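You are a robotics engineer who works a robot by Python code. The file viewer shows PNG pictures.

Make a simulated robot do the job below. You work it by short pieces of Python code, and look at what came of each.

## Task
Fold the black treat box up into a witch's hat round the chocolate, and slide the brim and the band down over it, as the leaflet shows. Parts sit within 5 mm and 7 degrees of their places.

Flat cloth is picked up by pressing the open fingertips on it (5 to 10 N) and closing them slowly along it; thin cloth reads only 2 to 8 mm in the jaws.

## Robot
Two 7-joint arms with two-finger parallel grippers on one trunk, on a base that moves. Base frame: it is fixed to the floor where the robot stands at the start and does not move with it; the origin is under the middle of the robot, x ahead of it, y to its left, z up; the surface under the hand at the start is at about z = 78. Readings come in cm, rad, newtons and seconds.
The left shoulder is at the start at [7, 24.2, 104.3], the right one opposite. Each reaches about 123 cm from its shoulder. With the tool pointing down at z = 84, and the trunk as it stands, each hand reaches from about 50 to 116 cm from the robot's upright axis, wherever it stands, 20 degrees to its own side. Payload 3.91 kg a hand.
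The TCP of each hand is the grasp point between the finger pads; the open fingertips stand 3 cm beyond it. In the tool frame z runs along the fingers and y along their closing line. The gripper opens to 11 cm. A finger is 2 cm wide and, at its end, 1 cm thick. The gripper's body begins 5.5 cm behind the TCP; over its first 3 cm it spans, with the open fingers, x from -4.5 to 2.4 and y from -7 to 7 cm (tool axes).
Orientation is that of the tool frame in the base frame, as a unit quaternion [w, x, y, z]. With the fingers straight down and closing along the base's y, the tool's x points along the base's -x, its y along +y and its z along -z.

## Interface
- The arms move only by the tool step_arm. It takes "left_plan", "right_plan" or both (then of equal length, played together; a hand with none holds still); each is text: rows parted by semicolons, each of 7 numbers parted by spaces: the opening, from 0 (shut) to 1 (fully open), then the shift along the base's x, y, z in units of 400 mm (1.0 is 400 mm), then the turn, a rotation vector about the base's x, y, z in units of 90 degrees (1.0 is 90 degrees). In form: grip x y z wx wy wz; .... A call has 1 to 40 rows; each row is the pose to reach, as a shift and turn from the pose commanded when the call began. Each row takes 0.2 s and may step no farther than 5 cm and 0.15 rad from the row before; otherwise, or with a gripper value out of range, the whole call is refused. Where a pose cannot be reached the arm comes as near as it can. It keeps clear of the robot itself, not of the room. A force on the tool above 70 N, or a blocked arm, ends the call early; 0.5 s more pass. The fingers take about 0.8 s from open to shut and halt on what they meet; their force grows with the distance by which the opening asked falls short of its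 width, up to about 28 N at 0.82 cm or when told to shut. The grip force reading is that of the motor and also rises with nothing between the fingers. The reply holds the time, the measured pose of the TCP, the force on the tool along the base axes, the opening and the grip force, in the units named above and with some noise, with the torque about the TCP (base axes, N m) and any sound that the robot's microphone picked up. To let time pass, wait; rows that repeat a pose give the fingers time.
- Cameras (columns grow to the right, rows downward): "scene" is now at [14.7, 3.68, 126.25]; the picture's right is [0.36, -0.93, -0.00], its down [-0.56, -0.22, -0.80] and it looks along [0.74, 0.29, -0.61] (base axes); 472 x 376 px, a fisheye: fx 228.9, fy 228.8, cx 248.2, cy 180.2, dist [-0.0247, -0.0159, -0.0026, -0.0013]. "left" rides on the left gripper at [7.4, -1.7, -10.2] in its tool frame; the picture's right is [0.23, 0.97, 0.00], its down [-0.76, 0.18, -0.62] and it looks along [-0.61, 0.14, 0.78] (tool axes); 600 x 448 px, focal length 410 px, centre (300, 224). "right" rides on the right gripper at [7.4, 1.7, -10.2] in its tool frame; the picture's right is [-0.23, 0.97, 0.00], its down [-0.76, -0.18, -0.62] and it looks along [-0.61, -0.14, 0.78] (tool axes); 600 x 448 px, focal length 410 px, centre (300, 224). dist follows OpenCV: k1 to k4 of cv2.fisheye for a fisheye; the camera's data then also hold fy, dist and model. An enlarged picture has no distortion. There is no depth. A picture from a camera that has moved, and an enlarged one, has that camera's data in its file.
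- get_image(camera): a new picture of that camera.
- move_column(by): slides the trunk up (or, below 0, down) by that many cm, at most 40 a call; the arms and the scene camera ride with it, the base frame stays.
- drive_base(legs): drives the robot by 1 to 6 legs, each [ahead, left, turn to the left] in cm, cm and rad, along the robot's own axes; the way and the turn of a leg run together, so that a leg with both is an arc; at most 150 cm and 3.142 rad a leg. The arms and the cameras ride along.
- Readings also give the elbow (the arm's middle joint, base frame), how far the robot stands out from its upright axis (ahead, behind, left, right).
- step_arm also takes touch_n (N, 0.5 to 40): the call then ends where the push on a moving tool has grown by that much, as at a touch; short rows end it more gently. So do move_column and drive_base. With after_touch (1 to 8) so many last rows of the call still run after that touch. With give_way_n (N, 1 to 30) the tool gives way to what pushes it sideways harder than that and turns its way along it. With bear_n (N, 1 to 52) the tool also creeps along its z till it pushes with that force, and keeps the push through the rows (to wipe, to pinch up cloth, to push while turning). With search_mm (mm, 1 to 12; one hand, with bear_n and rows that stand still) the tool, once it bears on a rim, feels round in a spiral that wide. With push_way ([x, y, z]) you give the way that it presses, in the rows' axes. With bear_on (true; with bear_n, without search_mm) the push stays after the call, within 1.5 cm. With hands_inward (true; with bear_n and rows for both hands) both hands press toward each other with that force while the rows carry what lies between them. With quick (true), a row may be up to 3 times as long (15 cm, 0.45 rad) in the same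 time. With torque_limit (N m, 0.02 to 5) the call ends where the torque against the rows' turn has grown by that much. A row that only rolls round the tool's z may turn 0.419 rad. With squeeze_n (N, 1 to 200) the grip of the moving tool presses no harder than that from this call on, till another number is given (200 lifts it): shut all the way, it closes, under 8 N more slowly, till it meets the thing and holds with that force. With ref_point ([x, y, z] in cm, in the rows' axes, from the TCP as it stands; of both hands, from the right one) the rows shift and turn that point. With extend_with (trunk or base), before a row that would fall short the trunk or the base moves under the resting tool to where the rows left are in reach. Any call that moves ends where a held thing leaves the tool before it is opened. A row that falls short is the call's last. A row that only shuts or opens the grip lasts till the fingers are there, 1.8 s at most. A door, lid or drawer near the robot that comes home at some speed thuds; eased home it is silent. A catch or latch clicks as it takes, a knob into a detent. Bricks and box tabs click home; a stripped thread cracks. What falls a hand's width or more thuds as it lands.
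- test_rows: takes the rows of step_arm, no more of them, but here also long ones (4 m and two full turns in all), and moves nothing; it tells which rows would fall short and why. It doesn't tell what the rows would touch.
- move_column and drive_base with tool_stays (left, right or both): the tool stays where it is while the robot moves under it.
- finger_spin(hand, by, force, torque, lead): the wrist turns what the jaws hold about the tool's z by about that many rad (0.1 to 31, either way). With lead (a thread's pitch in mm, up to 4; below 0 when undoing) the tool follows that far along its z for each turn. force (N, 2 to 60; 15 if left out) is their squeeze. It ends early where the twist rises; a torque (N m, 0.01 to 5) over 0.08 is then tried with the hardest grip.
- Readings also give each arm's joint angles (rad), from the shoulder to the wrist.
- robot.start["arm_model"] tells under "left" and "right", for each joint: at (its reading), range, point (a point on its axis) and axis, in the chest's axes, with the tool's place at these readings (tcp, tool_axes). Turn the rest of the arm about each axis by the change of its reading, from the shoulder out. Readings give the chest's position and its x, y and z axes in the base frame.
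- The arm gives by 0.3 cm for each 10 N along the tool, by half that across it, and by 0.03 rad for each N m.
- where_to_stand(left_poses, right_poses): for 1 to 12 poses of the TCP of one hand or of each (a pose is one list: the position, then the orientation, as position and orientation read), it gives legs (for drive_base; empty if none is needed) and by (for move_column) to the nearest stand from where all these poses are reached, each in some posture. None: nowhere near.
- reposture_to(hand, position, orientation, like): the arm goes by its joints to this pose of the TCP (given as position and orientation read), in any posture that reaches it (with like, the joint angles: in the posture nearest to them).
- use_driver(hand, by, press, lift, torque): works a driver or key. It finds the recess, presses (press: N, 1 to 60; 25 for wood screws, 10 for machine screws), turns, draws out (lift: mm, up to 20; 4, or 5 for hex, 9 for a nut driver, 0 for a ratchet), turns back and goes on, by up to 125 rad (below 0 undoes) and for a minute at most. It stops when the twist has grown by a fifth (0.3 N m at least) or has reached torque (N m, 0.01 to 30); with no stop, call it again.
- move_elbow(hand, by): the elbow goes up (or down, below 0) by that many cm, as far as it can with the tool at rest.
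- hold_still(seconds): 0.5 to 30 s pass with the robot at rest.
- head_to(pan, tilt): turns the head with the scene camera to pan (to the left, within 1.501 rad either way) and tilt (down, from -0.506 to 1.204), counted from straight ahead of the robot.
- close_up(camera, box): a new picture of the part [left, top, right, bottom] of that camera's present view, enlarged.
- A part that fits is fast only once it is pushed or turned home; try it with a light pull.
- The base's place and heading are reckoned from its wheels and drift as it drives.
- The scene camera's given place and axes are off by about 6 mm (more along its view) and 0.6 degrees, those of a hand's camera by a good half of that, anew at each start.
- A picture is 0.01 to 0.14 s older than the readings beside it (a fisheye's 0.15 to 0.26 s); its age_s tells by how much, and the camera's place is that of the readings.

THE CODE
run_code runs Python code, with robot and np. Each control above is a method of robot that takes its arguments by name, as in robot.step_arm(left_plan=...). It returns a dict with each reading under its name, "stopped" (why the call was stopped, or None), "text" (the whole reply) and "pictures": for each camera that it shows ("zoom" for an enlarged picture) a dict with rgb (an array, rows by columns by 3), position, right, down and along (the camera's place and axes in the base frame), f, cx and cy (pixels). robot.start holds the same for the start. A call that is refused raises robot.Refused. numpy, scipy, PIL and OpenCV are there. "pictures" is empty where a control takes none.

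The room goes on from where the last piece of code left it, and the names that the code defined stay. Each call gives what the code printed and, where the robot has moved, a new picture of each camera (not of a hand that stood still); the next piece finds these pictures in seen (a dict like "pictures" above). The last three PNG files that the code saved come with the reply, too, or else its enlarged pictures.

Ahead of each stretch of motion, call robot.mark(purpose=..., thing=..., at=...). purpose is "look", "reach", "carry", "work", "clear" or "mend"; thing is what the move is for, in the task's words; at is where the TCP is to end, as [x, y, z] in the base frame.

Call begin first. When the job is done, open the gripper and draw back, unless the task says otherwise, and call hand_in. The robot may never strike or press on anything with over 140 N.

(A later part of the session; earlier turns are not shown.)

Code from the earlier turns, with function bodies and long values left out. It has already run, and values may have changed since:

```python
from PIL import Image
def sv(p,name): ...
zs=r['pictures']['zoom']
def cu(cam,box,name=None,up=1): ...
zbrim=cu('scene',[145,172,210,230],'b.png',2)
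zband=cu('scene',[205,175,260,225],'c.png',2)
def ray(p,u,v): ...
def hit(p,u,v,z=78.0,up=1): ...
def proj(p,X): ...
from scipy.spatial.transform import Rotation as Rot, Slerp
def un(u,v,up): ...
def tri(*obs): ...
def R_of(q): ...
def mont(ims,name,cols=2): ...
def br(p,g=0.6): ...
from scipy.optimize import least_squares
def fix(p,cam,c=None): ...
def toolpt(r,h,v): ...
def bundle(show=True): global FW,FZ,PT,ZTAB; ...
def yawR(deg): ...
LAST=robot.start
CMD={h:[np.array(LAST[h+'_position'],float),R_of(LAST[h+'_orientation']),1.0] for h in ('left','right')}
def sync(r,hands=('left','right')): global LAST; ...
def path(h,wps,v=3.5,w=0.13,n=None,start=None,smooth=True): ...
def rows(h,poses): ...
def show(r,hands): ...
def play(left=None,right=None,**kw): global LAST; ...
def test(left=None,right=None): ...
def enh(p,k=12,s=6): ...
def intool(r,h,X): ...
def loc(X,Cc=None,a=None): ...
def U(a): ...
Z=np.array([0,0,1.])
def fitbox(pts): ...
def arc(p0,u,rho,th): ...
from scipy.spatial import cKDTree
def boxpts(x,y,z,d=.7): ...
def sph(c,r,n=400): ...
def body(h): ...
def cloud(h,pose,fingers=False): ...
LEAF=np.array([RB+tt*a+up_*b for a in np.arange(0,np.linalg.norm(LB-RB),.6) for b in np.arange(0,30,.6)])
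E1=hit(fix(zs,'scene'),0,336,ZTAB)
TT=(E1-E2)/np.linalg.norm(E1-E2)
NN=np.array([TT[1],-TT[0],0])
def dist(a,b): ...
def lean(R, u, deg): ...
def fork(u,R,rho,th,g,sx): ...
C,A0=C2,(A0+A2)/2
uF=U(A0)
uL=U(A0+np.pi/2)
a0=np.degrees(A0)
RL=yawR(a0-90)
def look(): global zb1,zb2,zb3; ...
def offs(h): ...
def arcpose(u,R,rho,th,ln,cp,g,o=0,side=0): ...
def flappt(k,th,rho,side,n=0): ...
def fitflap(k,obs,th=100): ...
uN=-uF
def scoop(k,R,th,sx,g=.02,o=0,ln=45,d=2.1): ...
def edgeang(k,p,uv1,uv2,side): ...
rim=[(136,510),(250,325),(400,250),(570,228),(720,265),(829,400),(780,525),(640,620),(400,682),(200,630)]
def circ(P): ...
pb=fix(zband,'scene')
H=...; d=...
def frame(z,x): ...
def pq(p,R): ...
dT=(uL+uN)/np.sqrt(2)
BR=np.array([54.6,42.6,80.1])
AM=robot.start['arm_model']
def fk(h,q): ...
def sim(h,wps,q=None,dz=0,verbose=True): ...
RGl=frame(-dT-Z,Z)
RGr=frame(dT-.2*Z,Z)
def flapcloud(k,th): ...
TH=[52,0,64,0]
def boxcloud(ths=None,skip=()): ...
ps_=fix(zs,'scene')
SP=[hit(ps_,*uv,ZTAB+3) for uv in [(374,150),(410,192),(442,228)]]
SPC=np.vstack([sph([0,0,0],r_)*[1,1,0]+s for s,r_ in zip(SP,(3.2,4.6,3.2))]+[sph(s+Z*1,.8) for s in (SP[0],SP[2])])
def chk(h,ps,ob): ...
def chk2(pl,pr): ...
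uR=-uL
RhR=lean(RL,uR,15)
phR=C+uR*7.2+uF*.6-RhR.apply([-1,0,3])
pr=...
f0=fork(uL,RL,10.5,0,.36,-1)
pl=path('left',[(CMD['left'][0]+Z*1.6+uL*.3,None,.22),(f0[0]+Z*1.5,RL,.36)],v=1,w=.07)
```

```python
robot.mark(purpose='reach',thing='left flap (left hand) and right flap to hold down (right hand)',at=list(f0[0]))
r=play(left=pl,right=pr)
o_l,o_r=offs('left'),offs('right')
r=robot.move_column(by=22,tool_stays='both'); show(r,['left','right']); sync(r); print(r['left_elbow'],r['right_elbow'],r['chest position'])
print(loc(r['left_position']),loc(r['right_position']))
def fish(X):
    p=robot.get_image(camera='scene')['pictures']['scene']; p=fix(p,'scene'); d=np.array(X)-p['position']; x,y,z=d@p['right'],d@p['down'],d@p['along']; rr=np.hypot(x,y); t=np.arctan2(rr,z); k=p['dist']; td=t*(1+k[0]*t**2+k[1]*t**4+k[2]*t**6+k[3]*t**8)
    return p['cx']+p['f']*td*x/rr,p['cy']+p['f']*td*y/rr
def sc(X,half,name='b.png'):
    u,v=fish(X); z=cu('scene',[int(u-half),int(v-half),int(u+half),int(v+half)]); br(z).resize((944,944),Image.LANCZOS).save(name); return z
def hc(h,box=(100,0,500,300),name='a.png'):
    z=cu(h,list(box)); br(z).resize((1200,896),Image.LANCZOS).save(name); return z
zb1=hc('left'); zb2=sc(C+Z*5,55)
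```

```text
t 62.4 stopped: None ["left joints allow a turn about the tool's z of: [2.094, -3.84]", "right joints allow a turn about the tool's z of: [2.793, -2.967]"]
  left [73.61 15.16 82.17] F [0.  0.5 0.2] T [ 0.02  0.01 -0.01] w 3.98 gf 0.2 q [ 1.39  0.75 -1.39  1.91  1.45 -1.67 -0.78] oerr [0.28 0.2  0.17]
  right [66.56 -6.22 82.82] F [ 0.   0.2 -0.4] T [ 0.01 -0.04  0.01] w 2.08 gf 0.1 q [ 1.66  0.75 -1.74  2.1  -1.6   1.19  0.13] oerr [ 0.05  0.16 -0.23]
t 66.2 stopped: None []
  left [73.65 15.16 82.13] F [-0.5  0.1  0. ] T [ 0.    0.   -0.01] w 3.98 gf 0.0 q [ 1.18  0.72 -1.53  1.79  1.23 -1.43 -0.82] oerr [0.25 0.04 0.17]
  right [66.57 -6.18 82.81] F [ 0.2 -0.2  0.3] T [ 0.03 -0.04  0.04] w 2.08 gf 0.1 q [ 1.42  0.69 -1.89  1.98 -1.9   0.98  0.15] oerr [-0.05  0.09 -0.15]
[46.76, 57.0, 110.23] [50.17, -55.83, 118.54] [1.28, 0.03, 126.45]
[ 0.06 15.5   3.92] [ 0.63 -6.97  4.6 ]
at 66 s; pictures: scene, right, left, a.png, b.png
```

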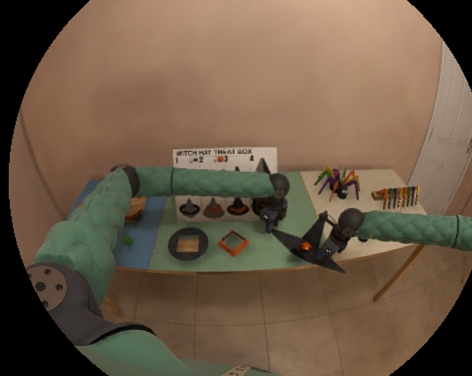

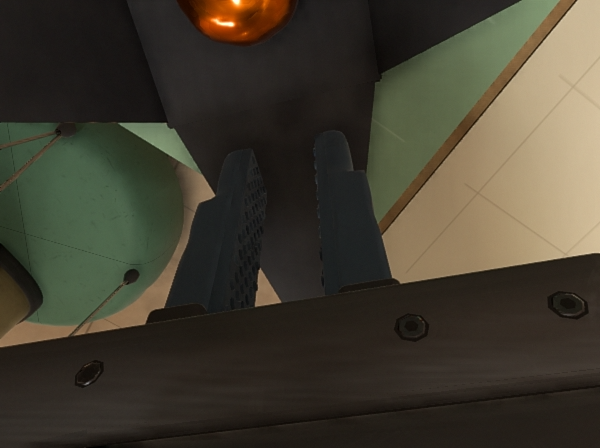

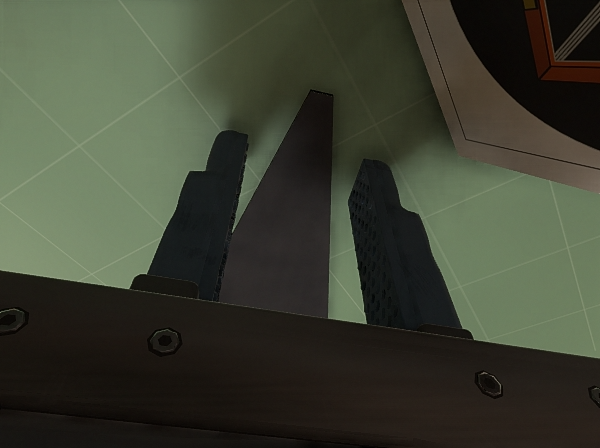

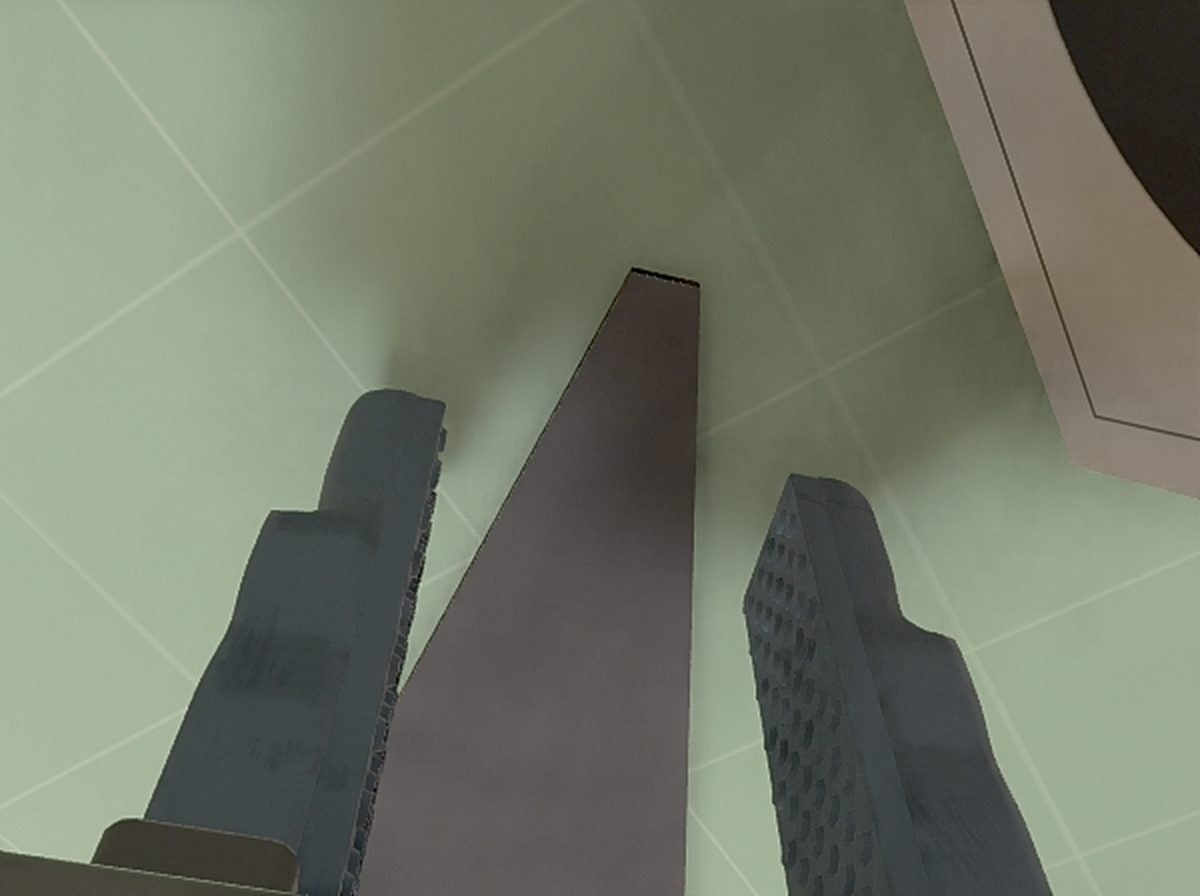

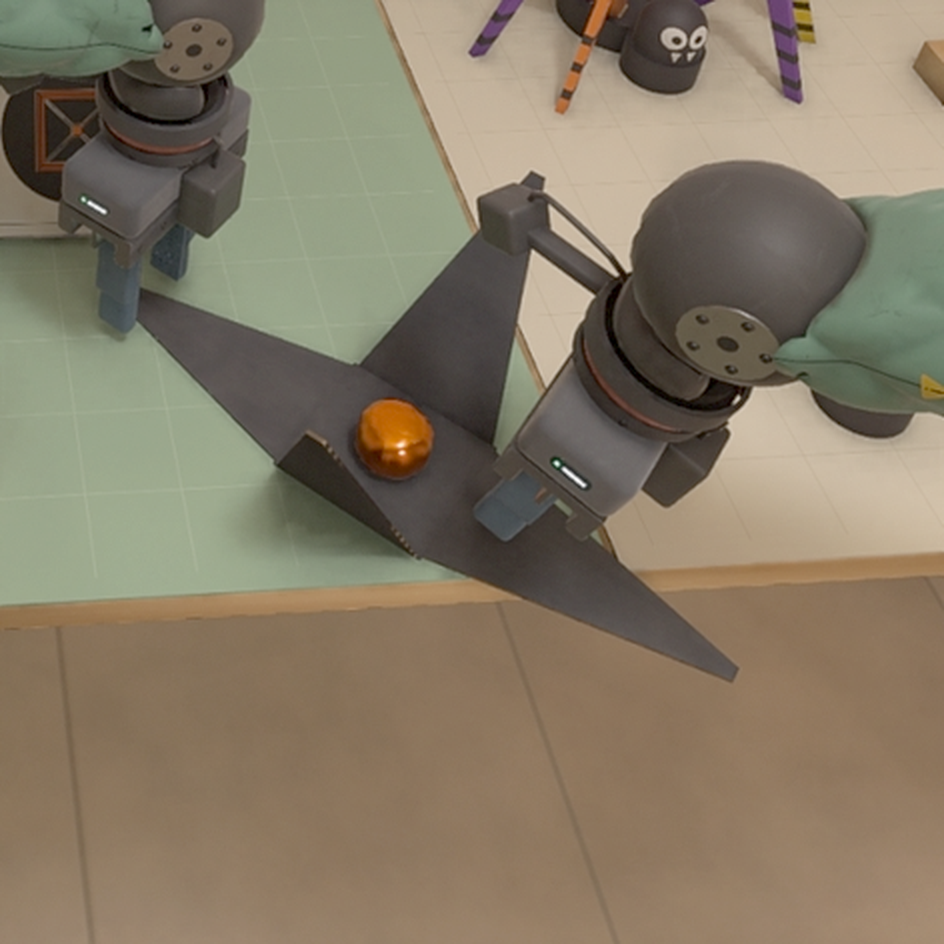

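```python
p=fix(zb1,'left'); t1,t2=[hit(p,*uv,78.21,2) for uv in [(632,276),(700,289)]]; tipL=(t1+t2)/2; it=intool(r,'left',tipL); print(loc(tipL),it,np.linalg.norm(t1-t2))
e1,e2=[intool(r,'left',hit(p,*uv,78.21,2)) for uv in [(510,495),(695,530)]]; print(e1,e2)
p=fix(seen['right'],'right'); print([loc(hit(p,*uv,78.21)) for uv in [(168,127),(381,79)]])
p=fix(zb2,'scene'); print('choc',loc(hit(p,395,439,79.79,2)),[loc(hit(p,*uv,78.21,2)) for uv in [(275,462),(357,364),(419,558),(736,675)]],fitflap(0,[(p,un(538,176,2),0)],50),fitflap(2,[(p,un(316,436,2),0)],60))
dy=(e1[1]+e2[1])/2
pr0=CMD['right'][0]-Z*1.35; pl0=CMD['left'][0]+RL.apply([0,dy,0])-Z*.8
r=play(left=path('left',[(pl0,RL,.3)],n=3),right=path('right',[(pr0,None,None)],n=3))
r=play(right=[tuple(CMD['right'])]*3,bear_n=10,push_way=[0,0,-1],bear_on=True); sync(r,['right'])
r=play(left=[(pl0-Z*d,RL,.3) for d in np.arange(.08,.9,.08)],touch_n=2.5); show(r,['right'])
zb1=hc('left')
```

```text
[ 0.2  18.12  0.  ] [2.6  0.15 3.93] 0.8054377949742998
[-0.57 -1.1   3.92] [-0.55  1.38  3.91]
[array([-4.08, -4.2 ,  0.  ]), array([ 4.31, -4.23,  0.  ])]
choc [ 0.33 -0.09  1.58] [array([-3.84,  4.33,  0.  ]), array([4.5 , 4.24, 0.  ]), array([-3.91, -4.01,  0.  ]), array([  0.29, -18.02,   0.  ])] (np.float64(51.7), array([-0.01,  0.11])) (np.float64(65.5), array([0.11, 0.07]))
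t 67.3 stopped: None ["left joints allow a turn about the tool's z of: [2.094, -4.189]", "right joints allow a turn about the tool's z of: [2.967, -3.316]"]
  left [73.83 15.19 81.34] F [-0.8  0.2 -0.2] T [0.   0.05 0.02] w 3.3 gf 0.0 q [ 1.18  0.72 -1.53  1.78  1.22 -1.42 -0.84] oerr [ 0.22  0.29 -0.31]
  right [66.6  -6.21 81.48] F [-0.6 -0.5 -0.1] T [-0.01  0.01 -0.01] w 2.08 gf 0.1 q [ 1.41  0.68 -1.89  1.97 -1.92  0.97  0.15] oerr [0. 0. 0.]
t 68.2 stopped: None ["right joints allow a turn about the tool's z of: [2.967, -3.316]"]
  right [66.56 -6.25 81.36] F [-1.2 -0.6 11.8] T [-0.05  0.05  0.02] w 2.08 gf 0.0 q [ 1.4   0.68 -1.89  1.96 -1.92  0.97  0.15] oerr [-0.07  0.07  0.17]
t 70.0 stopped: stopped in row 7 (left hand): the force on the tool changed by as much as was asked; the commanded pose now lies on the row's line, as far along as the tool got ["left joints allow a turn about the tool's z of: [2.094, -4.363]", "stopped in row 7 (left hand): the force on the tool changed by as much as was asked; the commanded pose now lies on the row's line, as far along as the tool got"]
  left [73.92 15.18 81.06] F [0.4 0.1 1.1] T [ 0.02 -0.04  0.  ] w 3.3 gf 0.0 q [ 1.17  0.71 -1.53  1.77  1.22 -1.42 -0.84] oerr [ 0.28  0.2  -0.31]
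t 70.0 stopped: stopped in row 7 (left hand): the force on the tool changed by as much as was asked; the commanded pose now lies on the row's line, as far along as the tool got ["left joints allow a turn about the tool's z of: [2.094, -4.363]", "stopped in row 7 (left hand): the force on the tool changed by as much as was asked; the commanded pose now lies on the row's line, as far along as the tool got"]
  right [66.56 -6.24 81.36] F [-2.   0.1 11.2] T [-0.03  0.02 -0.04] w 2.08 gf 0.1 q [ 1.4   0.68 -1.89  1.96 -1.92  0.97  0.15] oerr [0.09 0.07 0.01]
at 70 s; pictures: scene, right, left, a.png
```

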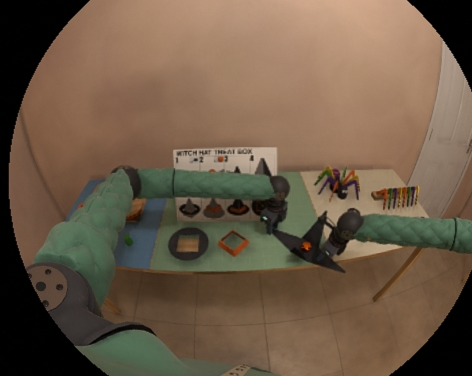

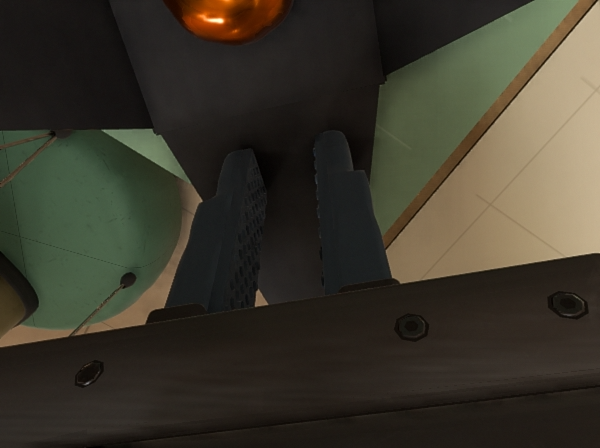

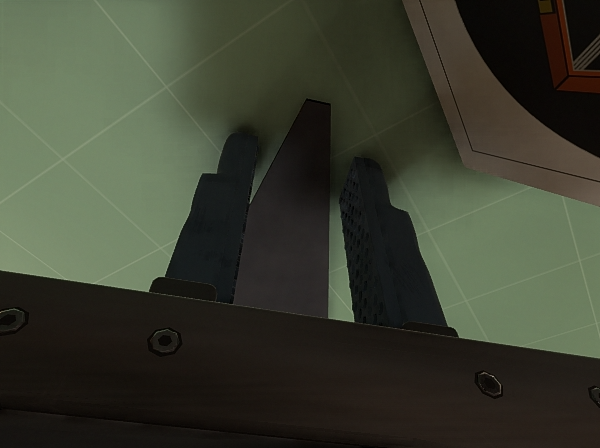

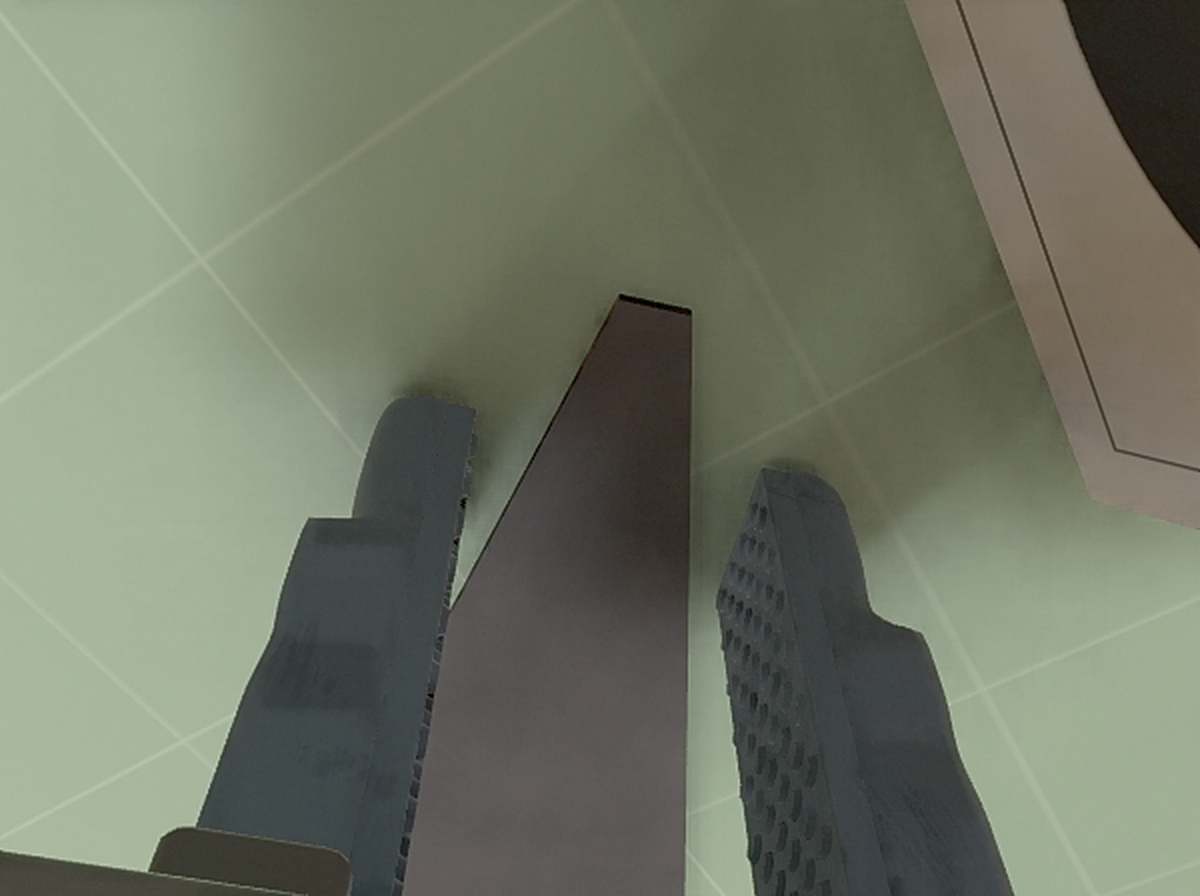

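```python
pL0=CMD['left'][0]-Z*.04; rho=loc(pL0)[1]-1-4.22; print(rho)
ps=[(pL0,RL,g) for g in (.26,.216)]+[(arc(pL0,uL,rho,t)-uL*min(.12,t*.02),RL,.216) for t in (1,3,7,12,19,26,33,40,47,54,60,65)]
print(chk2(ps,[tuple(CMD['right'])]))
robot.mark(purpose='work',thing='left flap of the treat box',at=list(ps[-1][0]))
r=play(left=ps); show(r,['right'])
zb1=hc('left'); zb2=sc(C+Z*5,55)
```

```text
10.394560679269404
[10.1 10.1 10.2 10.2 10.2 10.   9.7  9.2  8.6  7.8  7.   6.   5.1  4.4]
t 72.2 stopped: stopped in row 9 (left hand): the held thing left the tool; the commanded pose is now the measured one ["left joints allow a turn about the tool's z of: [2.269, -4.014]", 'stopped in row 9 (left hand): the held thing left the tool; the commanded pose is now the measured one']
  left [73.42 13.85 85.96] F [-0.3  0.4  0. ] T [0.02 0.02 0.02] w 2.39 gf 0.1 q [ 1.21  0.72 -1.5   1.83  1.26 -1.48 -0.79] oerr [-0.09 -0.07  0.1 ]
t 72.2 stopped: stopped in row 9 (left hand): the held thing left the tool; the commanded pose is now the measured one ["left joints allow a turn about the tool's z of: [2.269, -4.014]", 'stopped in row 9 (left hand): the held thing left the tool; the commanded pose is now the measured one']
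  right [66.57 -6.25 81.36] F [-1.9 -0.2  9.8] T [-0.02  0.05 -0.02] w 2.08 gf 0.1 q [ 1.4   0.68 -1.89  1.96 -1.92  0.97  0.15] oerr [ 0.1   0.09 -0.15]
at 72 s; pictures: scene, left, a.png, b.png
```

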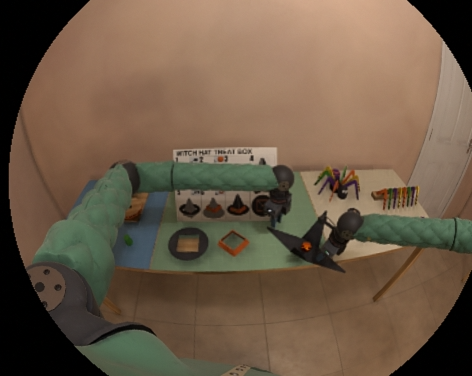

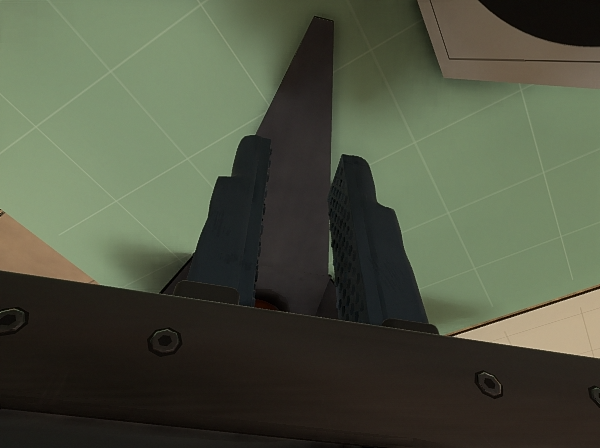

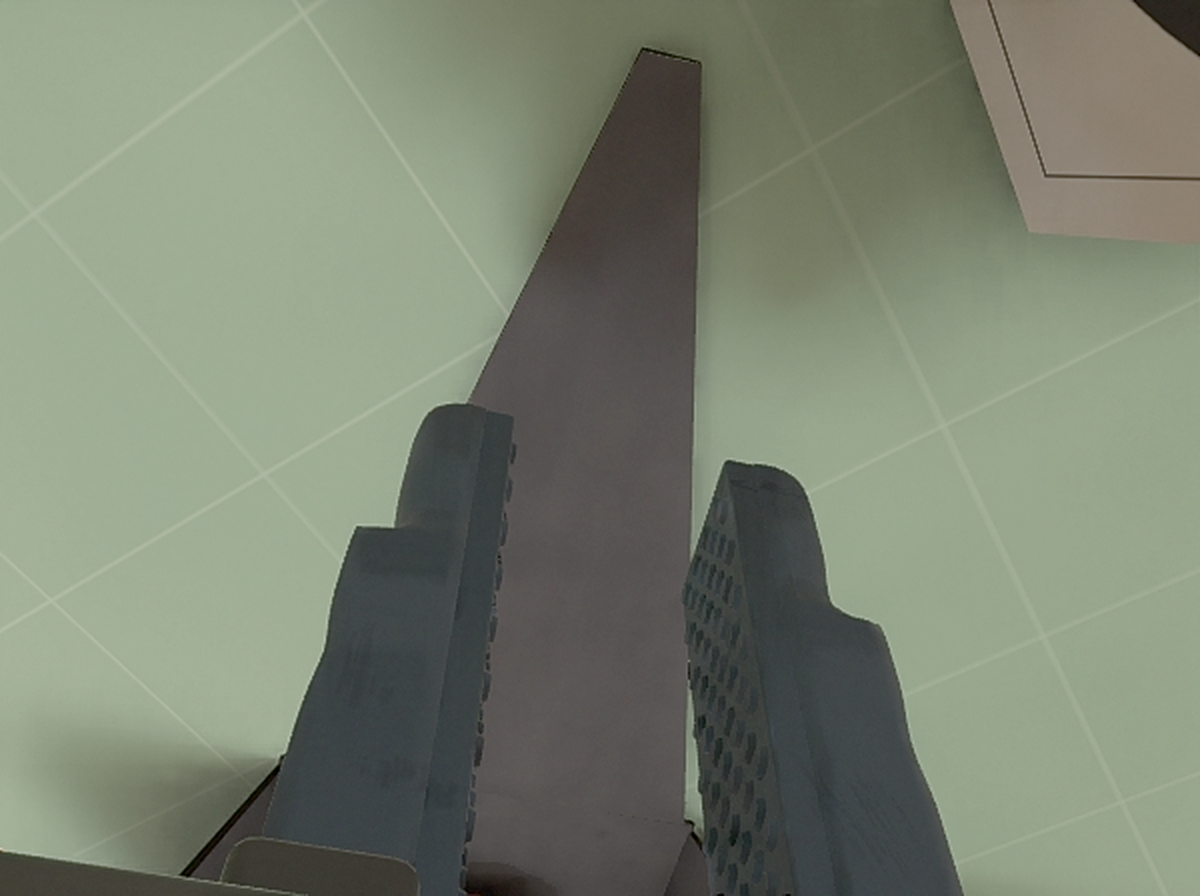

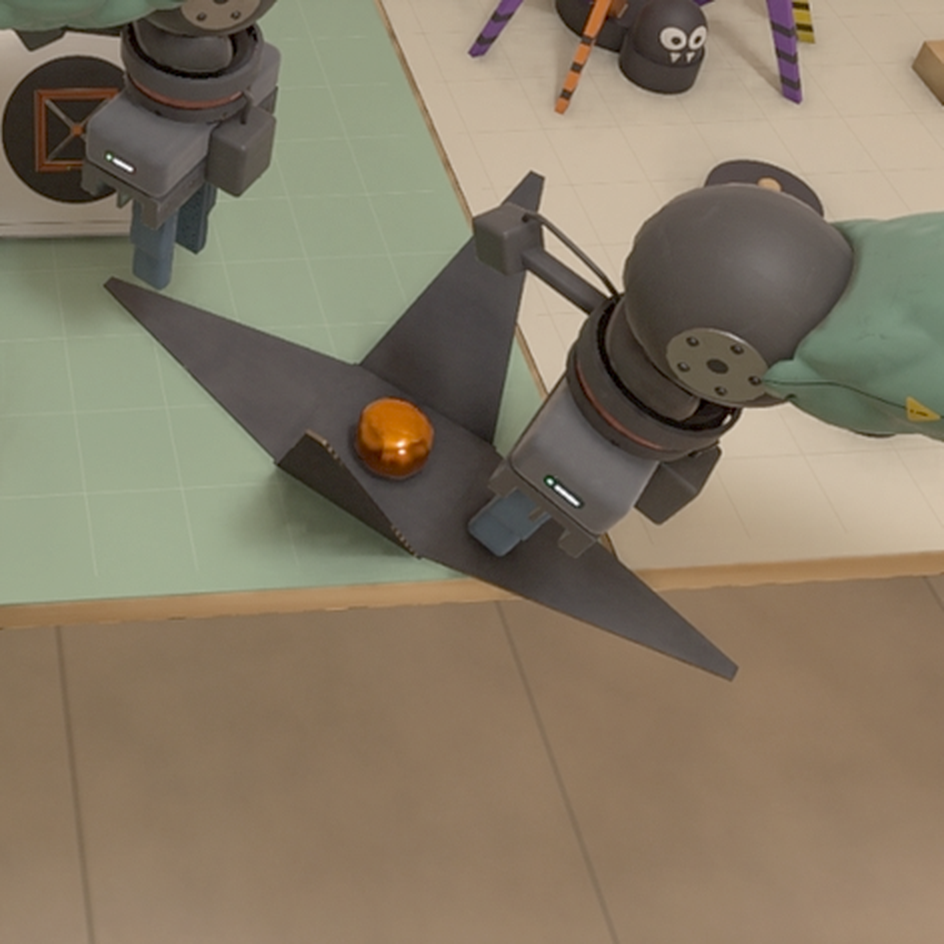

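```python
p=fix(zb1,'left')
for z in (78.21,78.4,78.6): print(z,loc(hit(p,671,60,z,2)),loc(hit(fix(zb2,'scene'),108,281,z,2)))
print(loc(hit(p,694,824,78.21,2)))
zb3=hc('left',(274,0,374,75),'c.png')
```

```text
78.21 [ 0.02 18.01  0.  ] [ 0.27 18.31  0.  ]
78.4 [-0.   18.05  0.19] [ 0.13 18.21  0.19]
78.6 [-0.02 18.09  0.39] [-0.01 18.12  0.39]
[4.26 4.21 0.  ]
at 72 s; pictures: c.png
```

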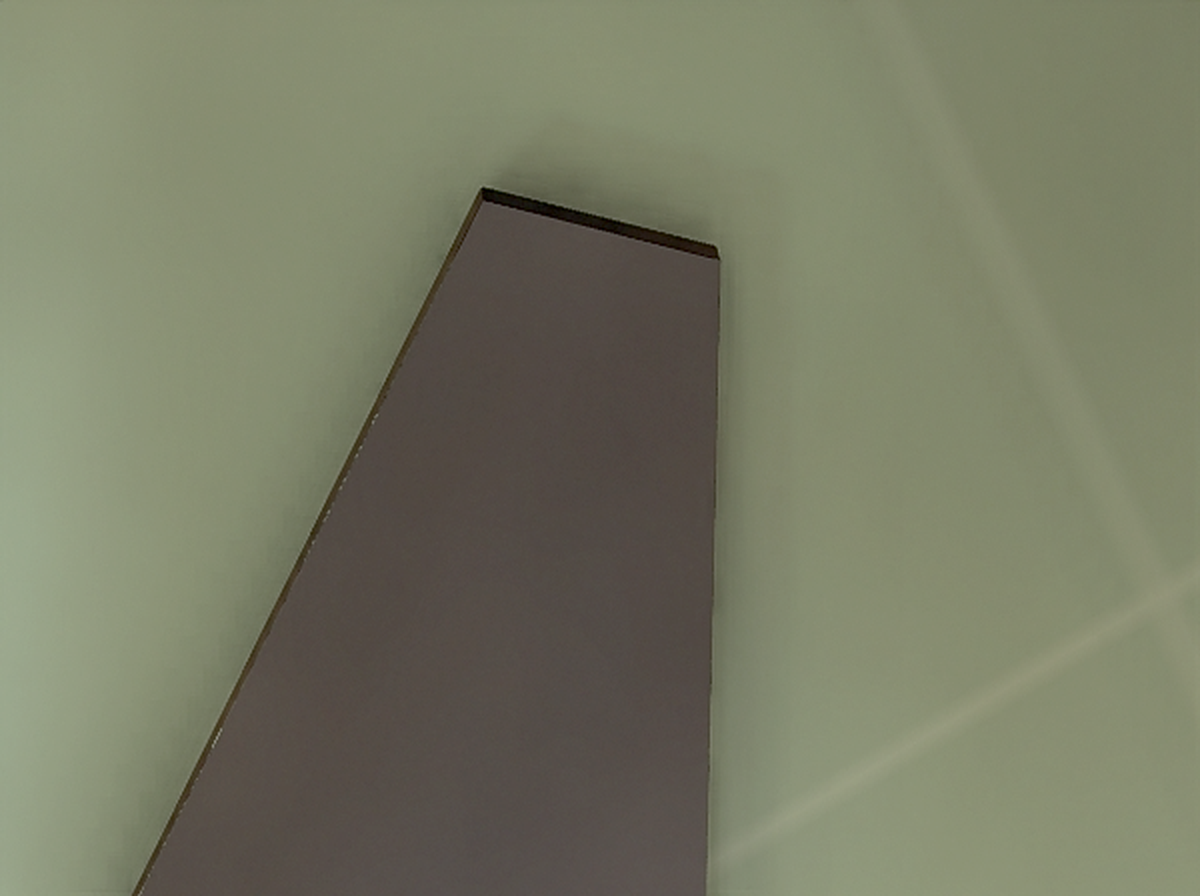

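```python
CMD['left'][2]=.216
pt=np.array([73.92,15.18,81.06])-uL*.3-uF*.08
robot.mark(purpose='mend',thing='left flap of the treat box',at=list(pt))
r=play(left=[(q[0],RL,.33) for q in path('left',[(pt+Z*1.2,RL,.33),(pt+Z*.3,RL,.33)],v=1.4)])
r=play(left=[(pt+Z*(.2-d),RL,.33) for d in np.arange(0,.9,.1)],touch_n=4); show(r,['right'])
pL0=CMD['left'][0]-Z*.03; rho=loc(pL0)[1]-1-4.22; wf=2*(3.99-.2565*rho); g=(wf-.33)/11; print(loc(pL0),rho,wf,g)
robot.mark(purpose='work',thing='left flap of the treat box',at=list(arc(pL0,uL,rho,65)))
r=play(left=[(pL0,RL,.28),(pL0,RL,g)]+[(arc(pL0,uL,rho,t)-uL*min(.1,t*.01),RL,g) for t in (1.5,4,8,13,19,25)])
zb1=hc('left'); zb2=sc(C+Z*5,55)
```

```text
t 73.5 stopped: None ["left joints allow a turn about the tool's z of: [2.094, -4.189]"]
  left [73.68 14.83 81.48] F [0.2 0.8 0.4] T [ 0.   -0.03  0.  ] w 3.66 gf 0.1 q [ 1.16  0.72 -1.51  1.78  1.22 -1.43 -0.83] oerr [-0.09 -0.07  0.17]
t 75.6 stopped: stopped in row 8 (left hand): the force on the tool changed by as much as was asked; the commanded pose now lies on the row's line, as far along as the tool got ["left joints allow a turn about the tool's z of: [2.094, -4.189]", "stopped in row 8 (left hand): the force on the tool changed by as much as was asked; the commanded pose now lies on the row's line, as far along as the tool got"]
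  left [73.63 14.91 81.03] F [-0.1  0.5  1.8] T [ 0.03  0.   -0.01] w 3.66 gf 0.1 q [ 1.16  0.71 -1.51  1.78  1.21 -1.42 -0.83] oerr [0.   0.   0.26]
t 75.6 stopped: stopped in row 8 (left hand): the force on the tool changed by as much as was asked; the commanded pose now lies on the row's line, as far along as the tool got ["left joints allow a turn about the tool's z of: [2.094, -4.189]", "stopped in row 8 (left hand): the force on the tool changed by as much as was asked; the commanded pose now lies on the row's line, as far along as the tool got"]
  right [66.57 -6.25 81.36] F [-1.6 -0.5 10.2] T [ 0.    0.05 -0.05] w 2.08 gf 0.1 q [ 1.4   0.68 -1.89  1.96 -1.92  0.97  0.15] oerr [0.09 0.07 0.01]
[ 0.13 15.26  2.79] 10.042297574807481 2.828301344123762 0.2271183040112511
t 77.6 stopped: stopped in row 8 (left hand): the held thing left the tool; the commanded pose is now the measured one ["left joints allow a turn about the tool's z of: [2.094, -4.189]", 'stopped in row 8 (left hand): the held thing left the tool; the commanded pose is now the measured one']
  left [73.35 14.06 84.99] F [ 0.1 -0.2  0.1] T [ 0.01 -0.01  0.  ] w 2.49 gf 0.1 q [ 1.19  0.71 -1.49  1.82  1.24 -1.47 -0.81] oerr [-0.16  0.03 -0.41]
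at 78 s; pictures: scene, left, a.png, b.png
```

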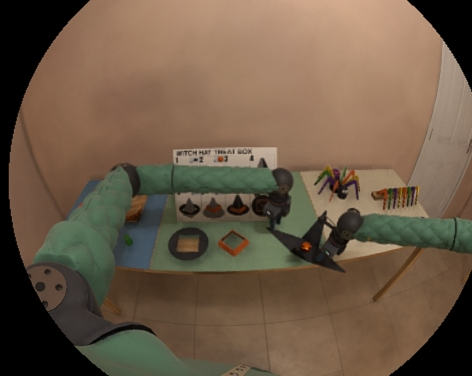

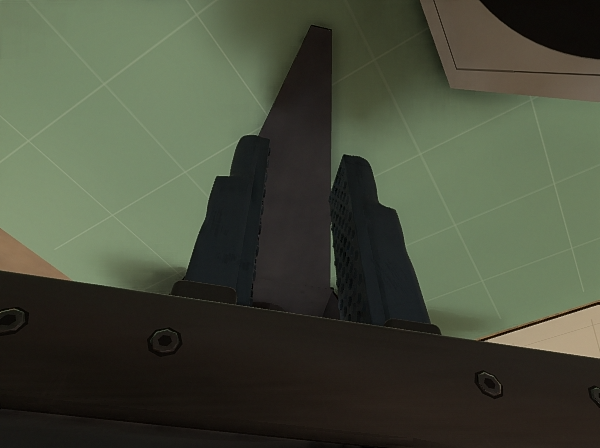

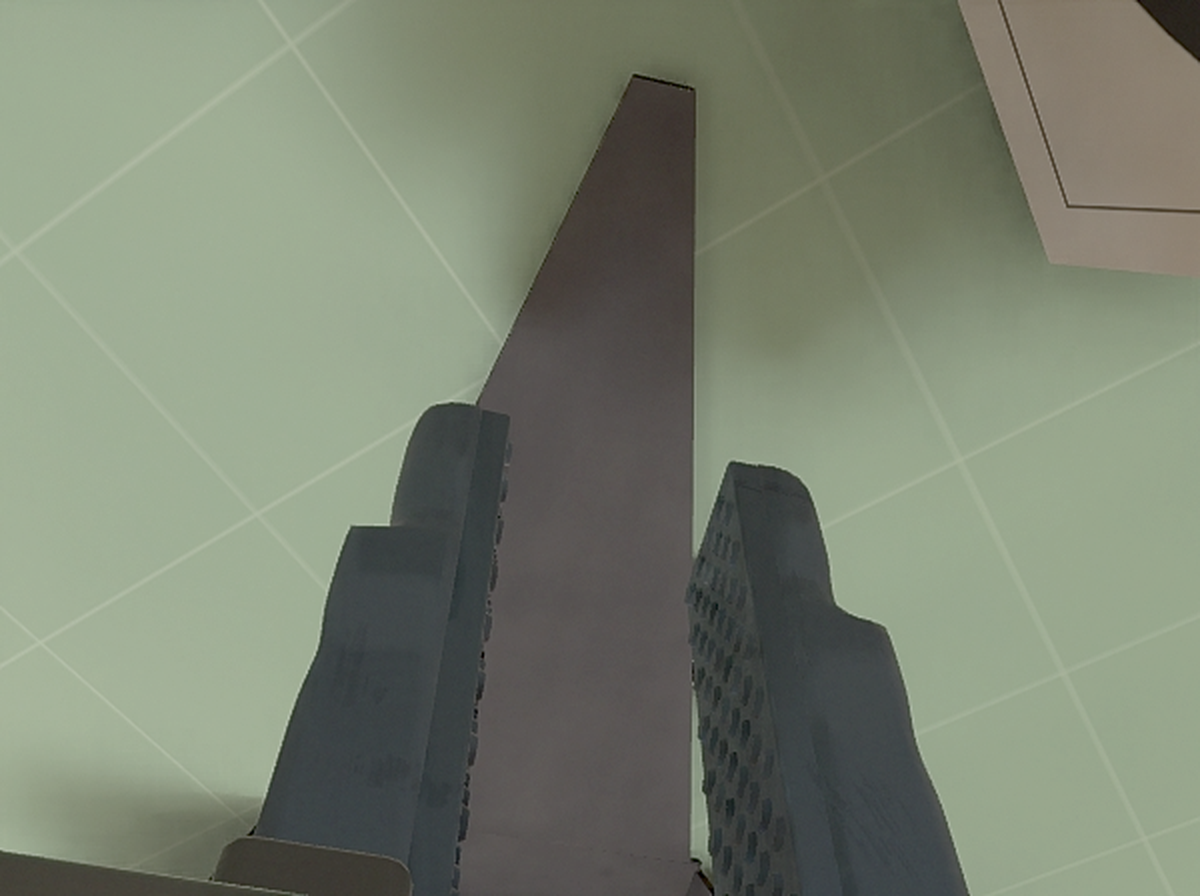

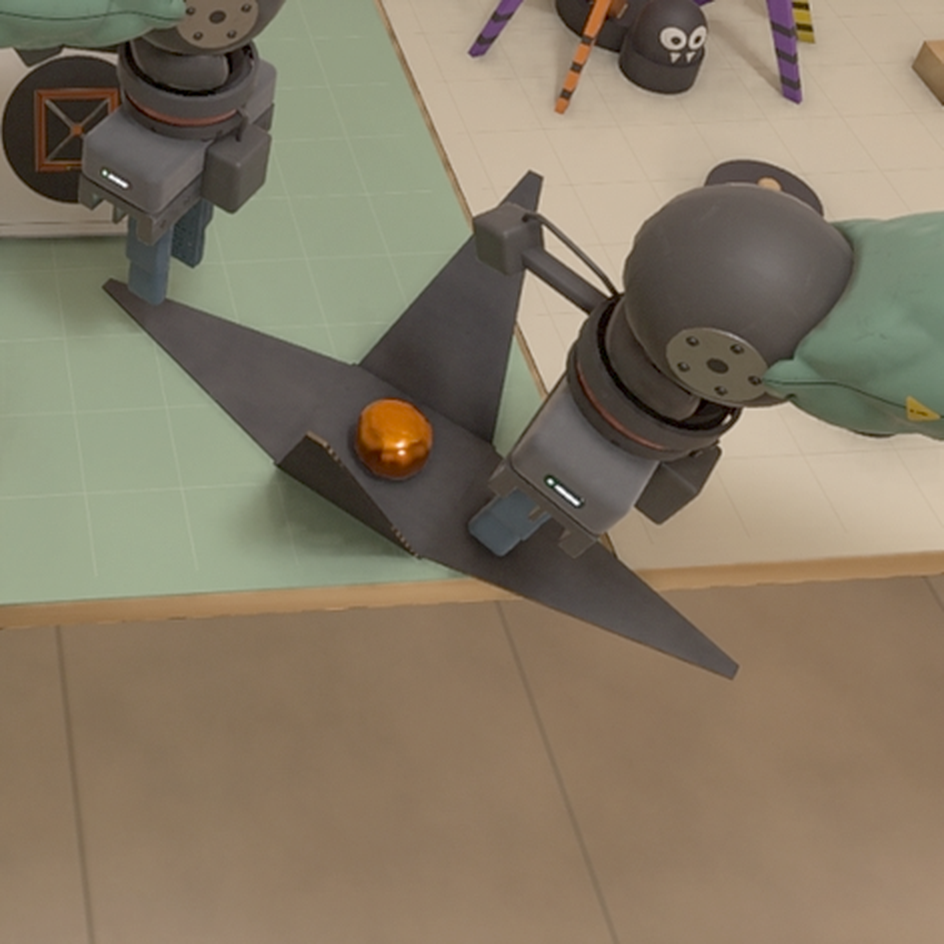

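```python
CMD['left'][2]=.227
ph=C+uL*12.5+Z*3.1
pl=path('left',[(ph+Z*1.2,RL,.14),(ph,RL,.14)],v=1)
RR=lean(RL,uR,45)
s0=scoop(3,RR,0,1)
pre=path('right',[(CMD['right'][0]+Z*2.2+uR*.5,None,.18),(s0[0]+uR*3.3+Z*3.8,RR,.02),(s0[0]+uR*3.3,RR,.02),(s0[0]-Z*.7,RR,.02)],v=1.8)
fold=[scoop(3,RR,t,1) for t in (0,4,10,18,27,36,45,53,60,65,68)]
print(chk('right',pre,boxcloud()),chk('right',pre+fold,SPC),chk('left',pl,boxcloud(skip=(1,))),sep='\n')
def tablepen(h,ps): 
    o=[]
    for q in ps:
        P=cloud(h,q,True); o.append(np.min(np.hypot(np.maximum(0,-(P-E1)@NN),np.maximum(0,P[:,2]-ZTAB))))
    return np.array(o).round(1)
print(tablepen('right',pre))
robot.mark(purpose='reach',thing='right flap (right hand), left flap to hold down (left hand)',at=list(s0[0]))
r=play(left=pl,right=pre)
r=play(left=[tuple(CMD['left'])]*3,bear_n=6,push_way=[0,0,-1],bear_on=True); sync(r,['left'])
robot.mark(purpose='work',thing='right flap of the treat box',at=list(fold[-1][0]))
r=play(right=fold+[scoop(3,RR,t,1) for t in (64,58,52)])
zb1=hc('left'); zb2=sc(C+Z*5,55)
```

```text
[1.5 2.  1.9 1.7 1.5 1.4 1.2 1.1 1.8 2.2 1.9 1.8 1.5 0.6]
[10.2 10.1  9.7  9.5  9.6  9.9 10.4 10.9 11.6 12.  11.6 10.9 10.2  9.4  9.5  9.8 10.3 10.9 11.4 11.8 12.2 12.5 12.9 13.1 13.3]
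[8.6 7.8 7.1 6.6 6.3]
[1.5 2.1 2.  1.8 2.  2.7 3.5 4.4 5.5 6.2 6.3 6.  5.1 4. ]
t 81.6 stopped: None ["left joints allow a turn about the tool's z of: [2.269, -4.189]", "right joints allow a turn about the tool's z of: [3.491, -3.84]"]
  left [72.67 12.36 81.36] F [ 0.6 -0.5  0.9] T [-0.02 -0.02 -0.01] w 1.7 gf 0.0 q [ 1.15  0.69 -1.51  1.8   1.19 -1.44 -0.78] oerr [ 0.04 -0.25  0.1 ]
  right [ 61.57 -17.69  76.76] F [ 0.4 -0.1 -0.3] T [-0.01  0.02 -0.01] w 0.15 gf 0.0 q [ 1.2   1.04 -1.88  2.03 -1.89  0.33 -0.22] oerr [ 0.3   0.28 -0.16]
t 82.4 stopped: None ["left joints allow a turn about the tool's z of: [2.269, -4.189]"]
  left [72.65 12.37 81.21] F [-1.3  1.1  7.7] T [0.01 0.11 0.01] w 1.71 gf 0.3 q [ 1.15  0.68 -1.51  1.8   1.19 -1.44 -0.79] oerr [ 0.13 -0.19  0.1 ]
t 85.6 stopped: None ["right joints allow a turn about the tool's z of: [3.142, -4.189]"]
  right [ 63.45 -12.93  88.39] F [-0.5 -0.7 -0.4] T [-0.04  0.01  0.  ] w 0.13 gf 0.1 q [ 1.31  1.02 -1.79  2.14 -1.89  0.49 -0.06] oerr [ 0.3   0.28 -0.16]
at 86 s; pictures: scene, right, left, a.png, b.png
```

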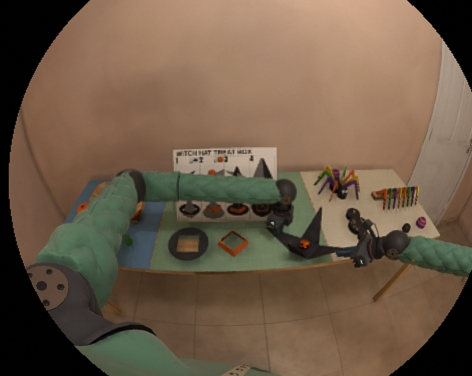

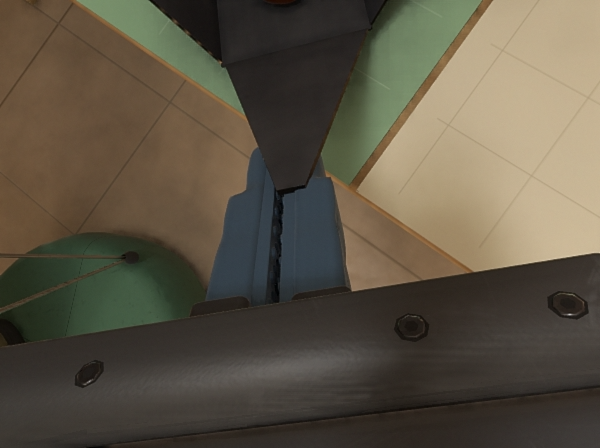

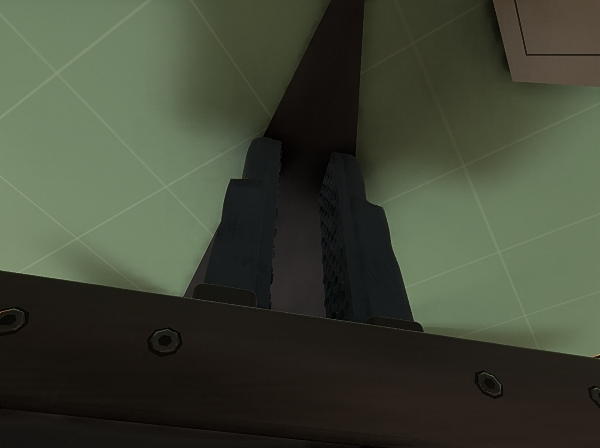

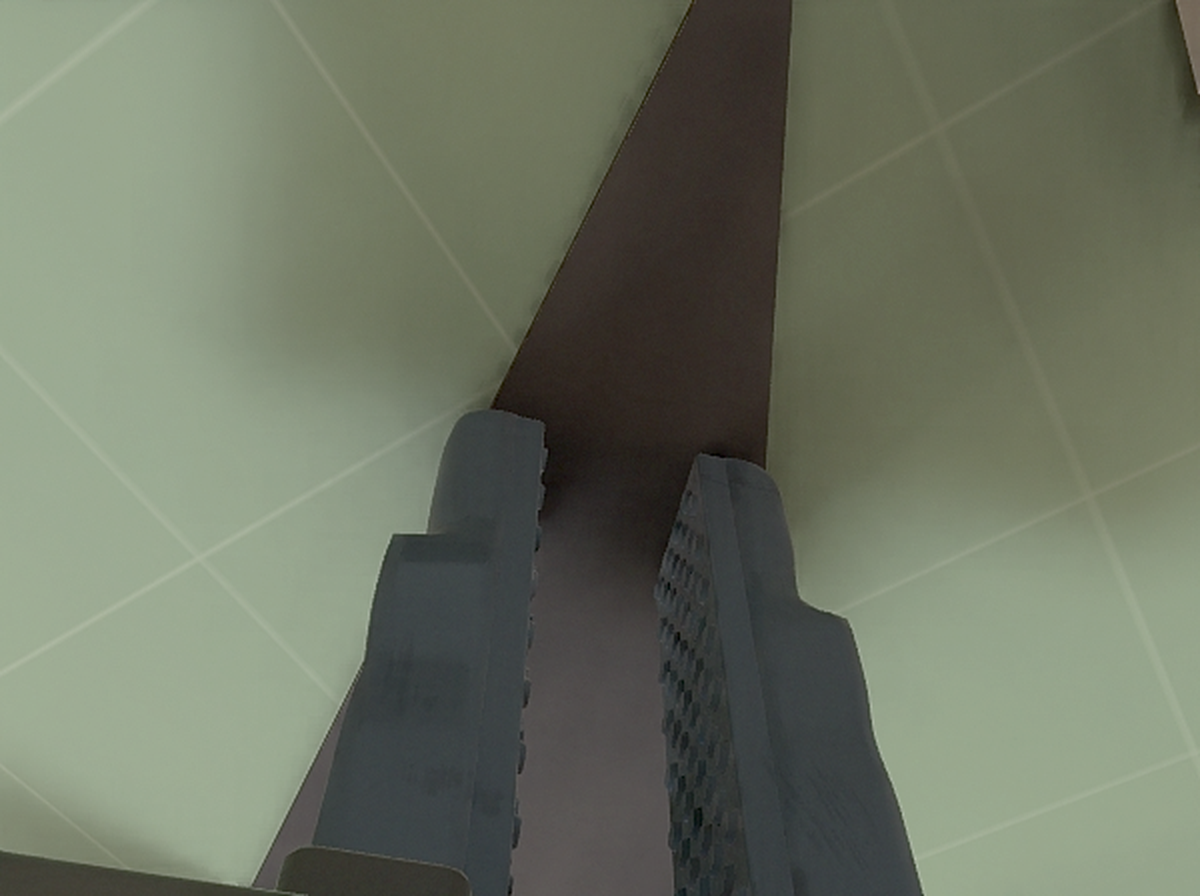

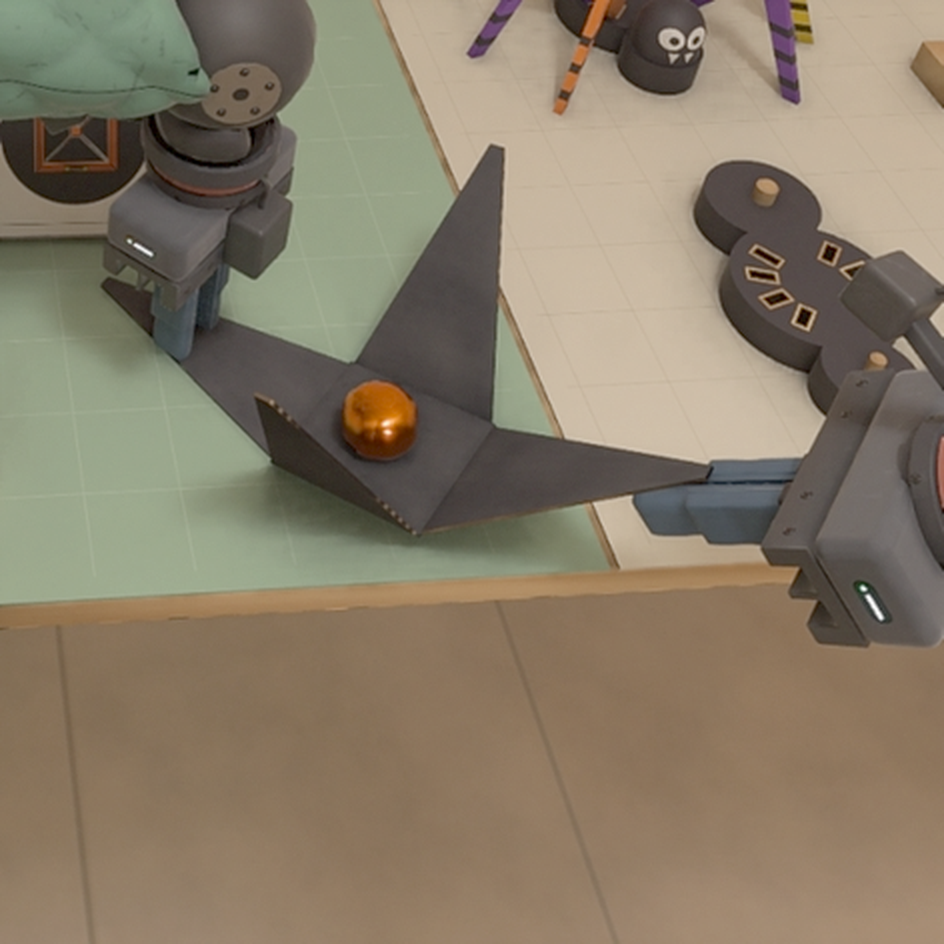

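```python
p=fix(zb2,'scene'); B=np.array([.3,.1,0]) # scene bias in box axes seen at this trunk height
def W(l): return C+Rot.from_euler('z',A0).apply(l)
def tilt(l,b): return Rot.from_euler('x',-b,degrees=True).apply(np.array(l)-[0,4.22,0])+[0,4.22,0]
def f(x):
    b,t,cx,cy=x; o=[]
    for l,uv in [((4.22,-4.22,0),(494,424)),((-4.22,-4.22,0),(419,534)),((0,-4.22-14*np.cos(np.radians(t)),14*np.sin(np.radians(t))),(709,470)),((cx,cy,1.58),(380,420))]:
        o+=list(proj(p,W(tilt(l,b)+B))-un(*uv,2))
    return o
s=least_squares(f,[10,35,0,0]); print(s.x,s.fun)
zb3=hc('right',(100,0,500,300),'c.png')
```

```text
[12.61 33.3   0.01  0.26] [ 2.55  0.3   1.24  0.71  1.3  -0.83 -0.   -0.  ]
at 86 s; pictures: c.png
```

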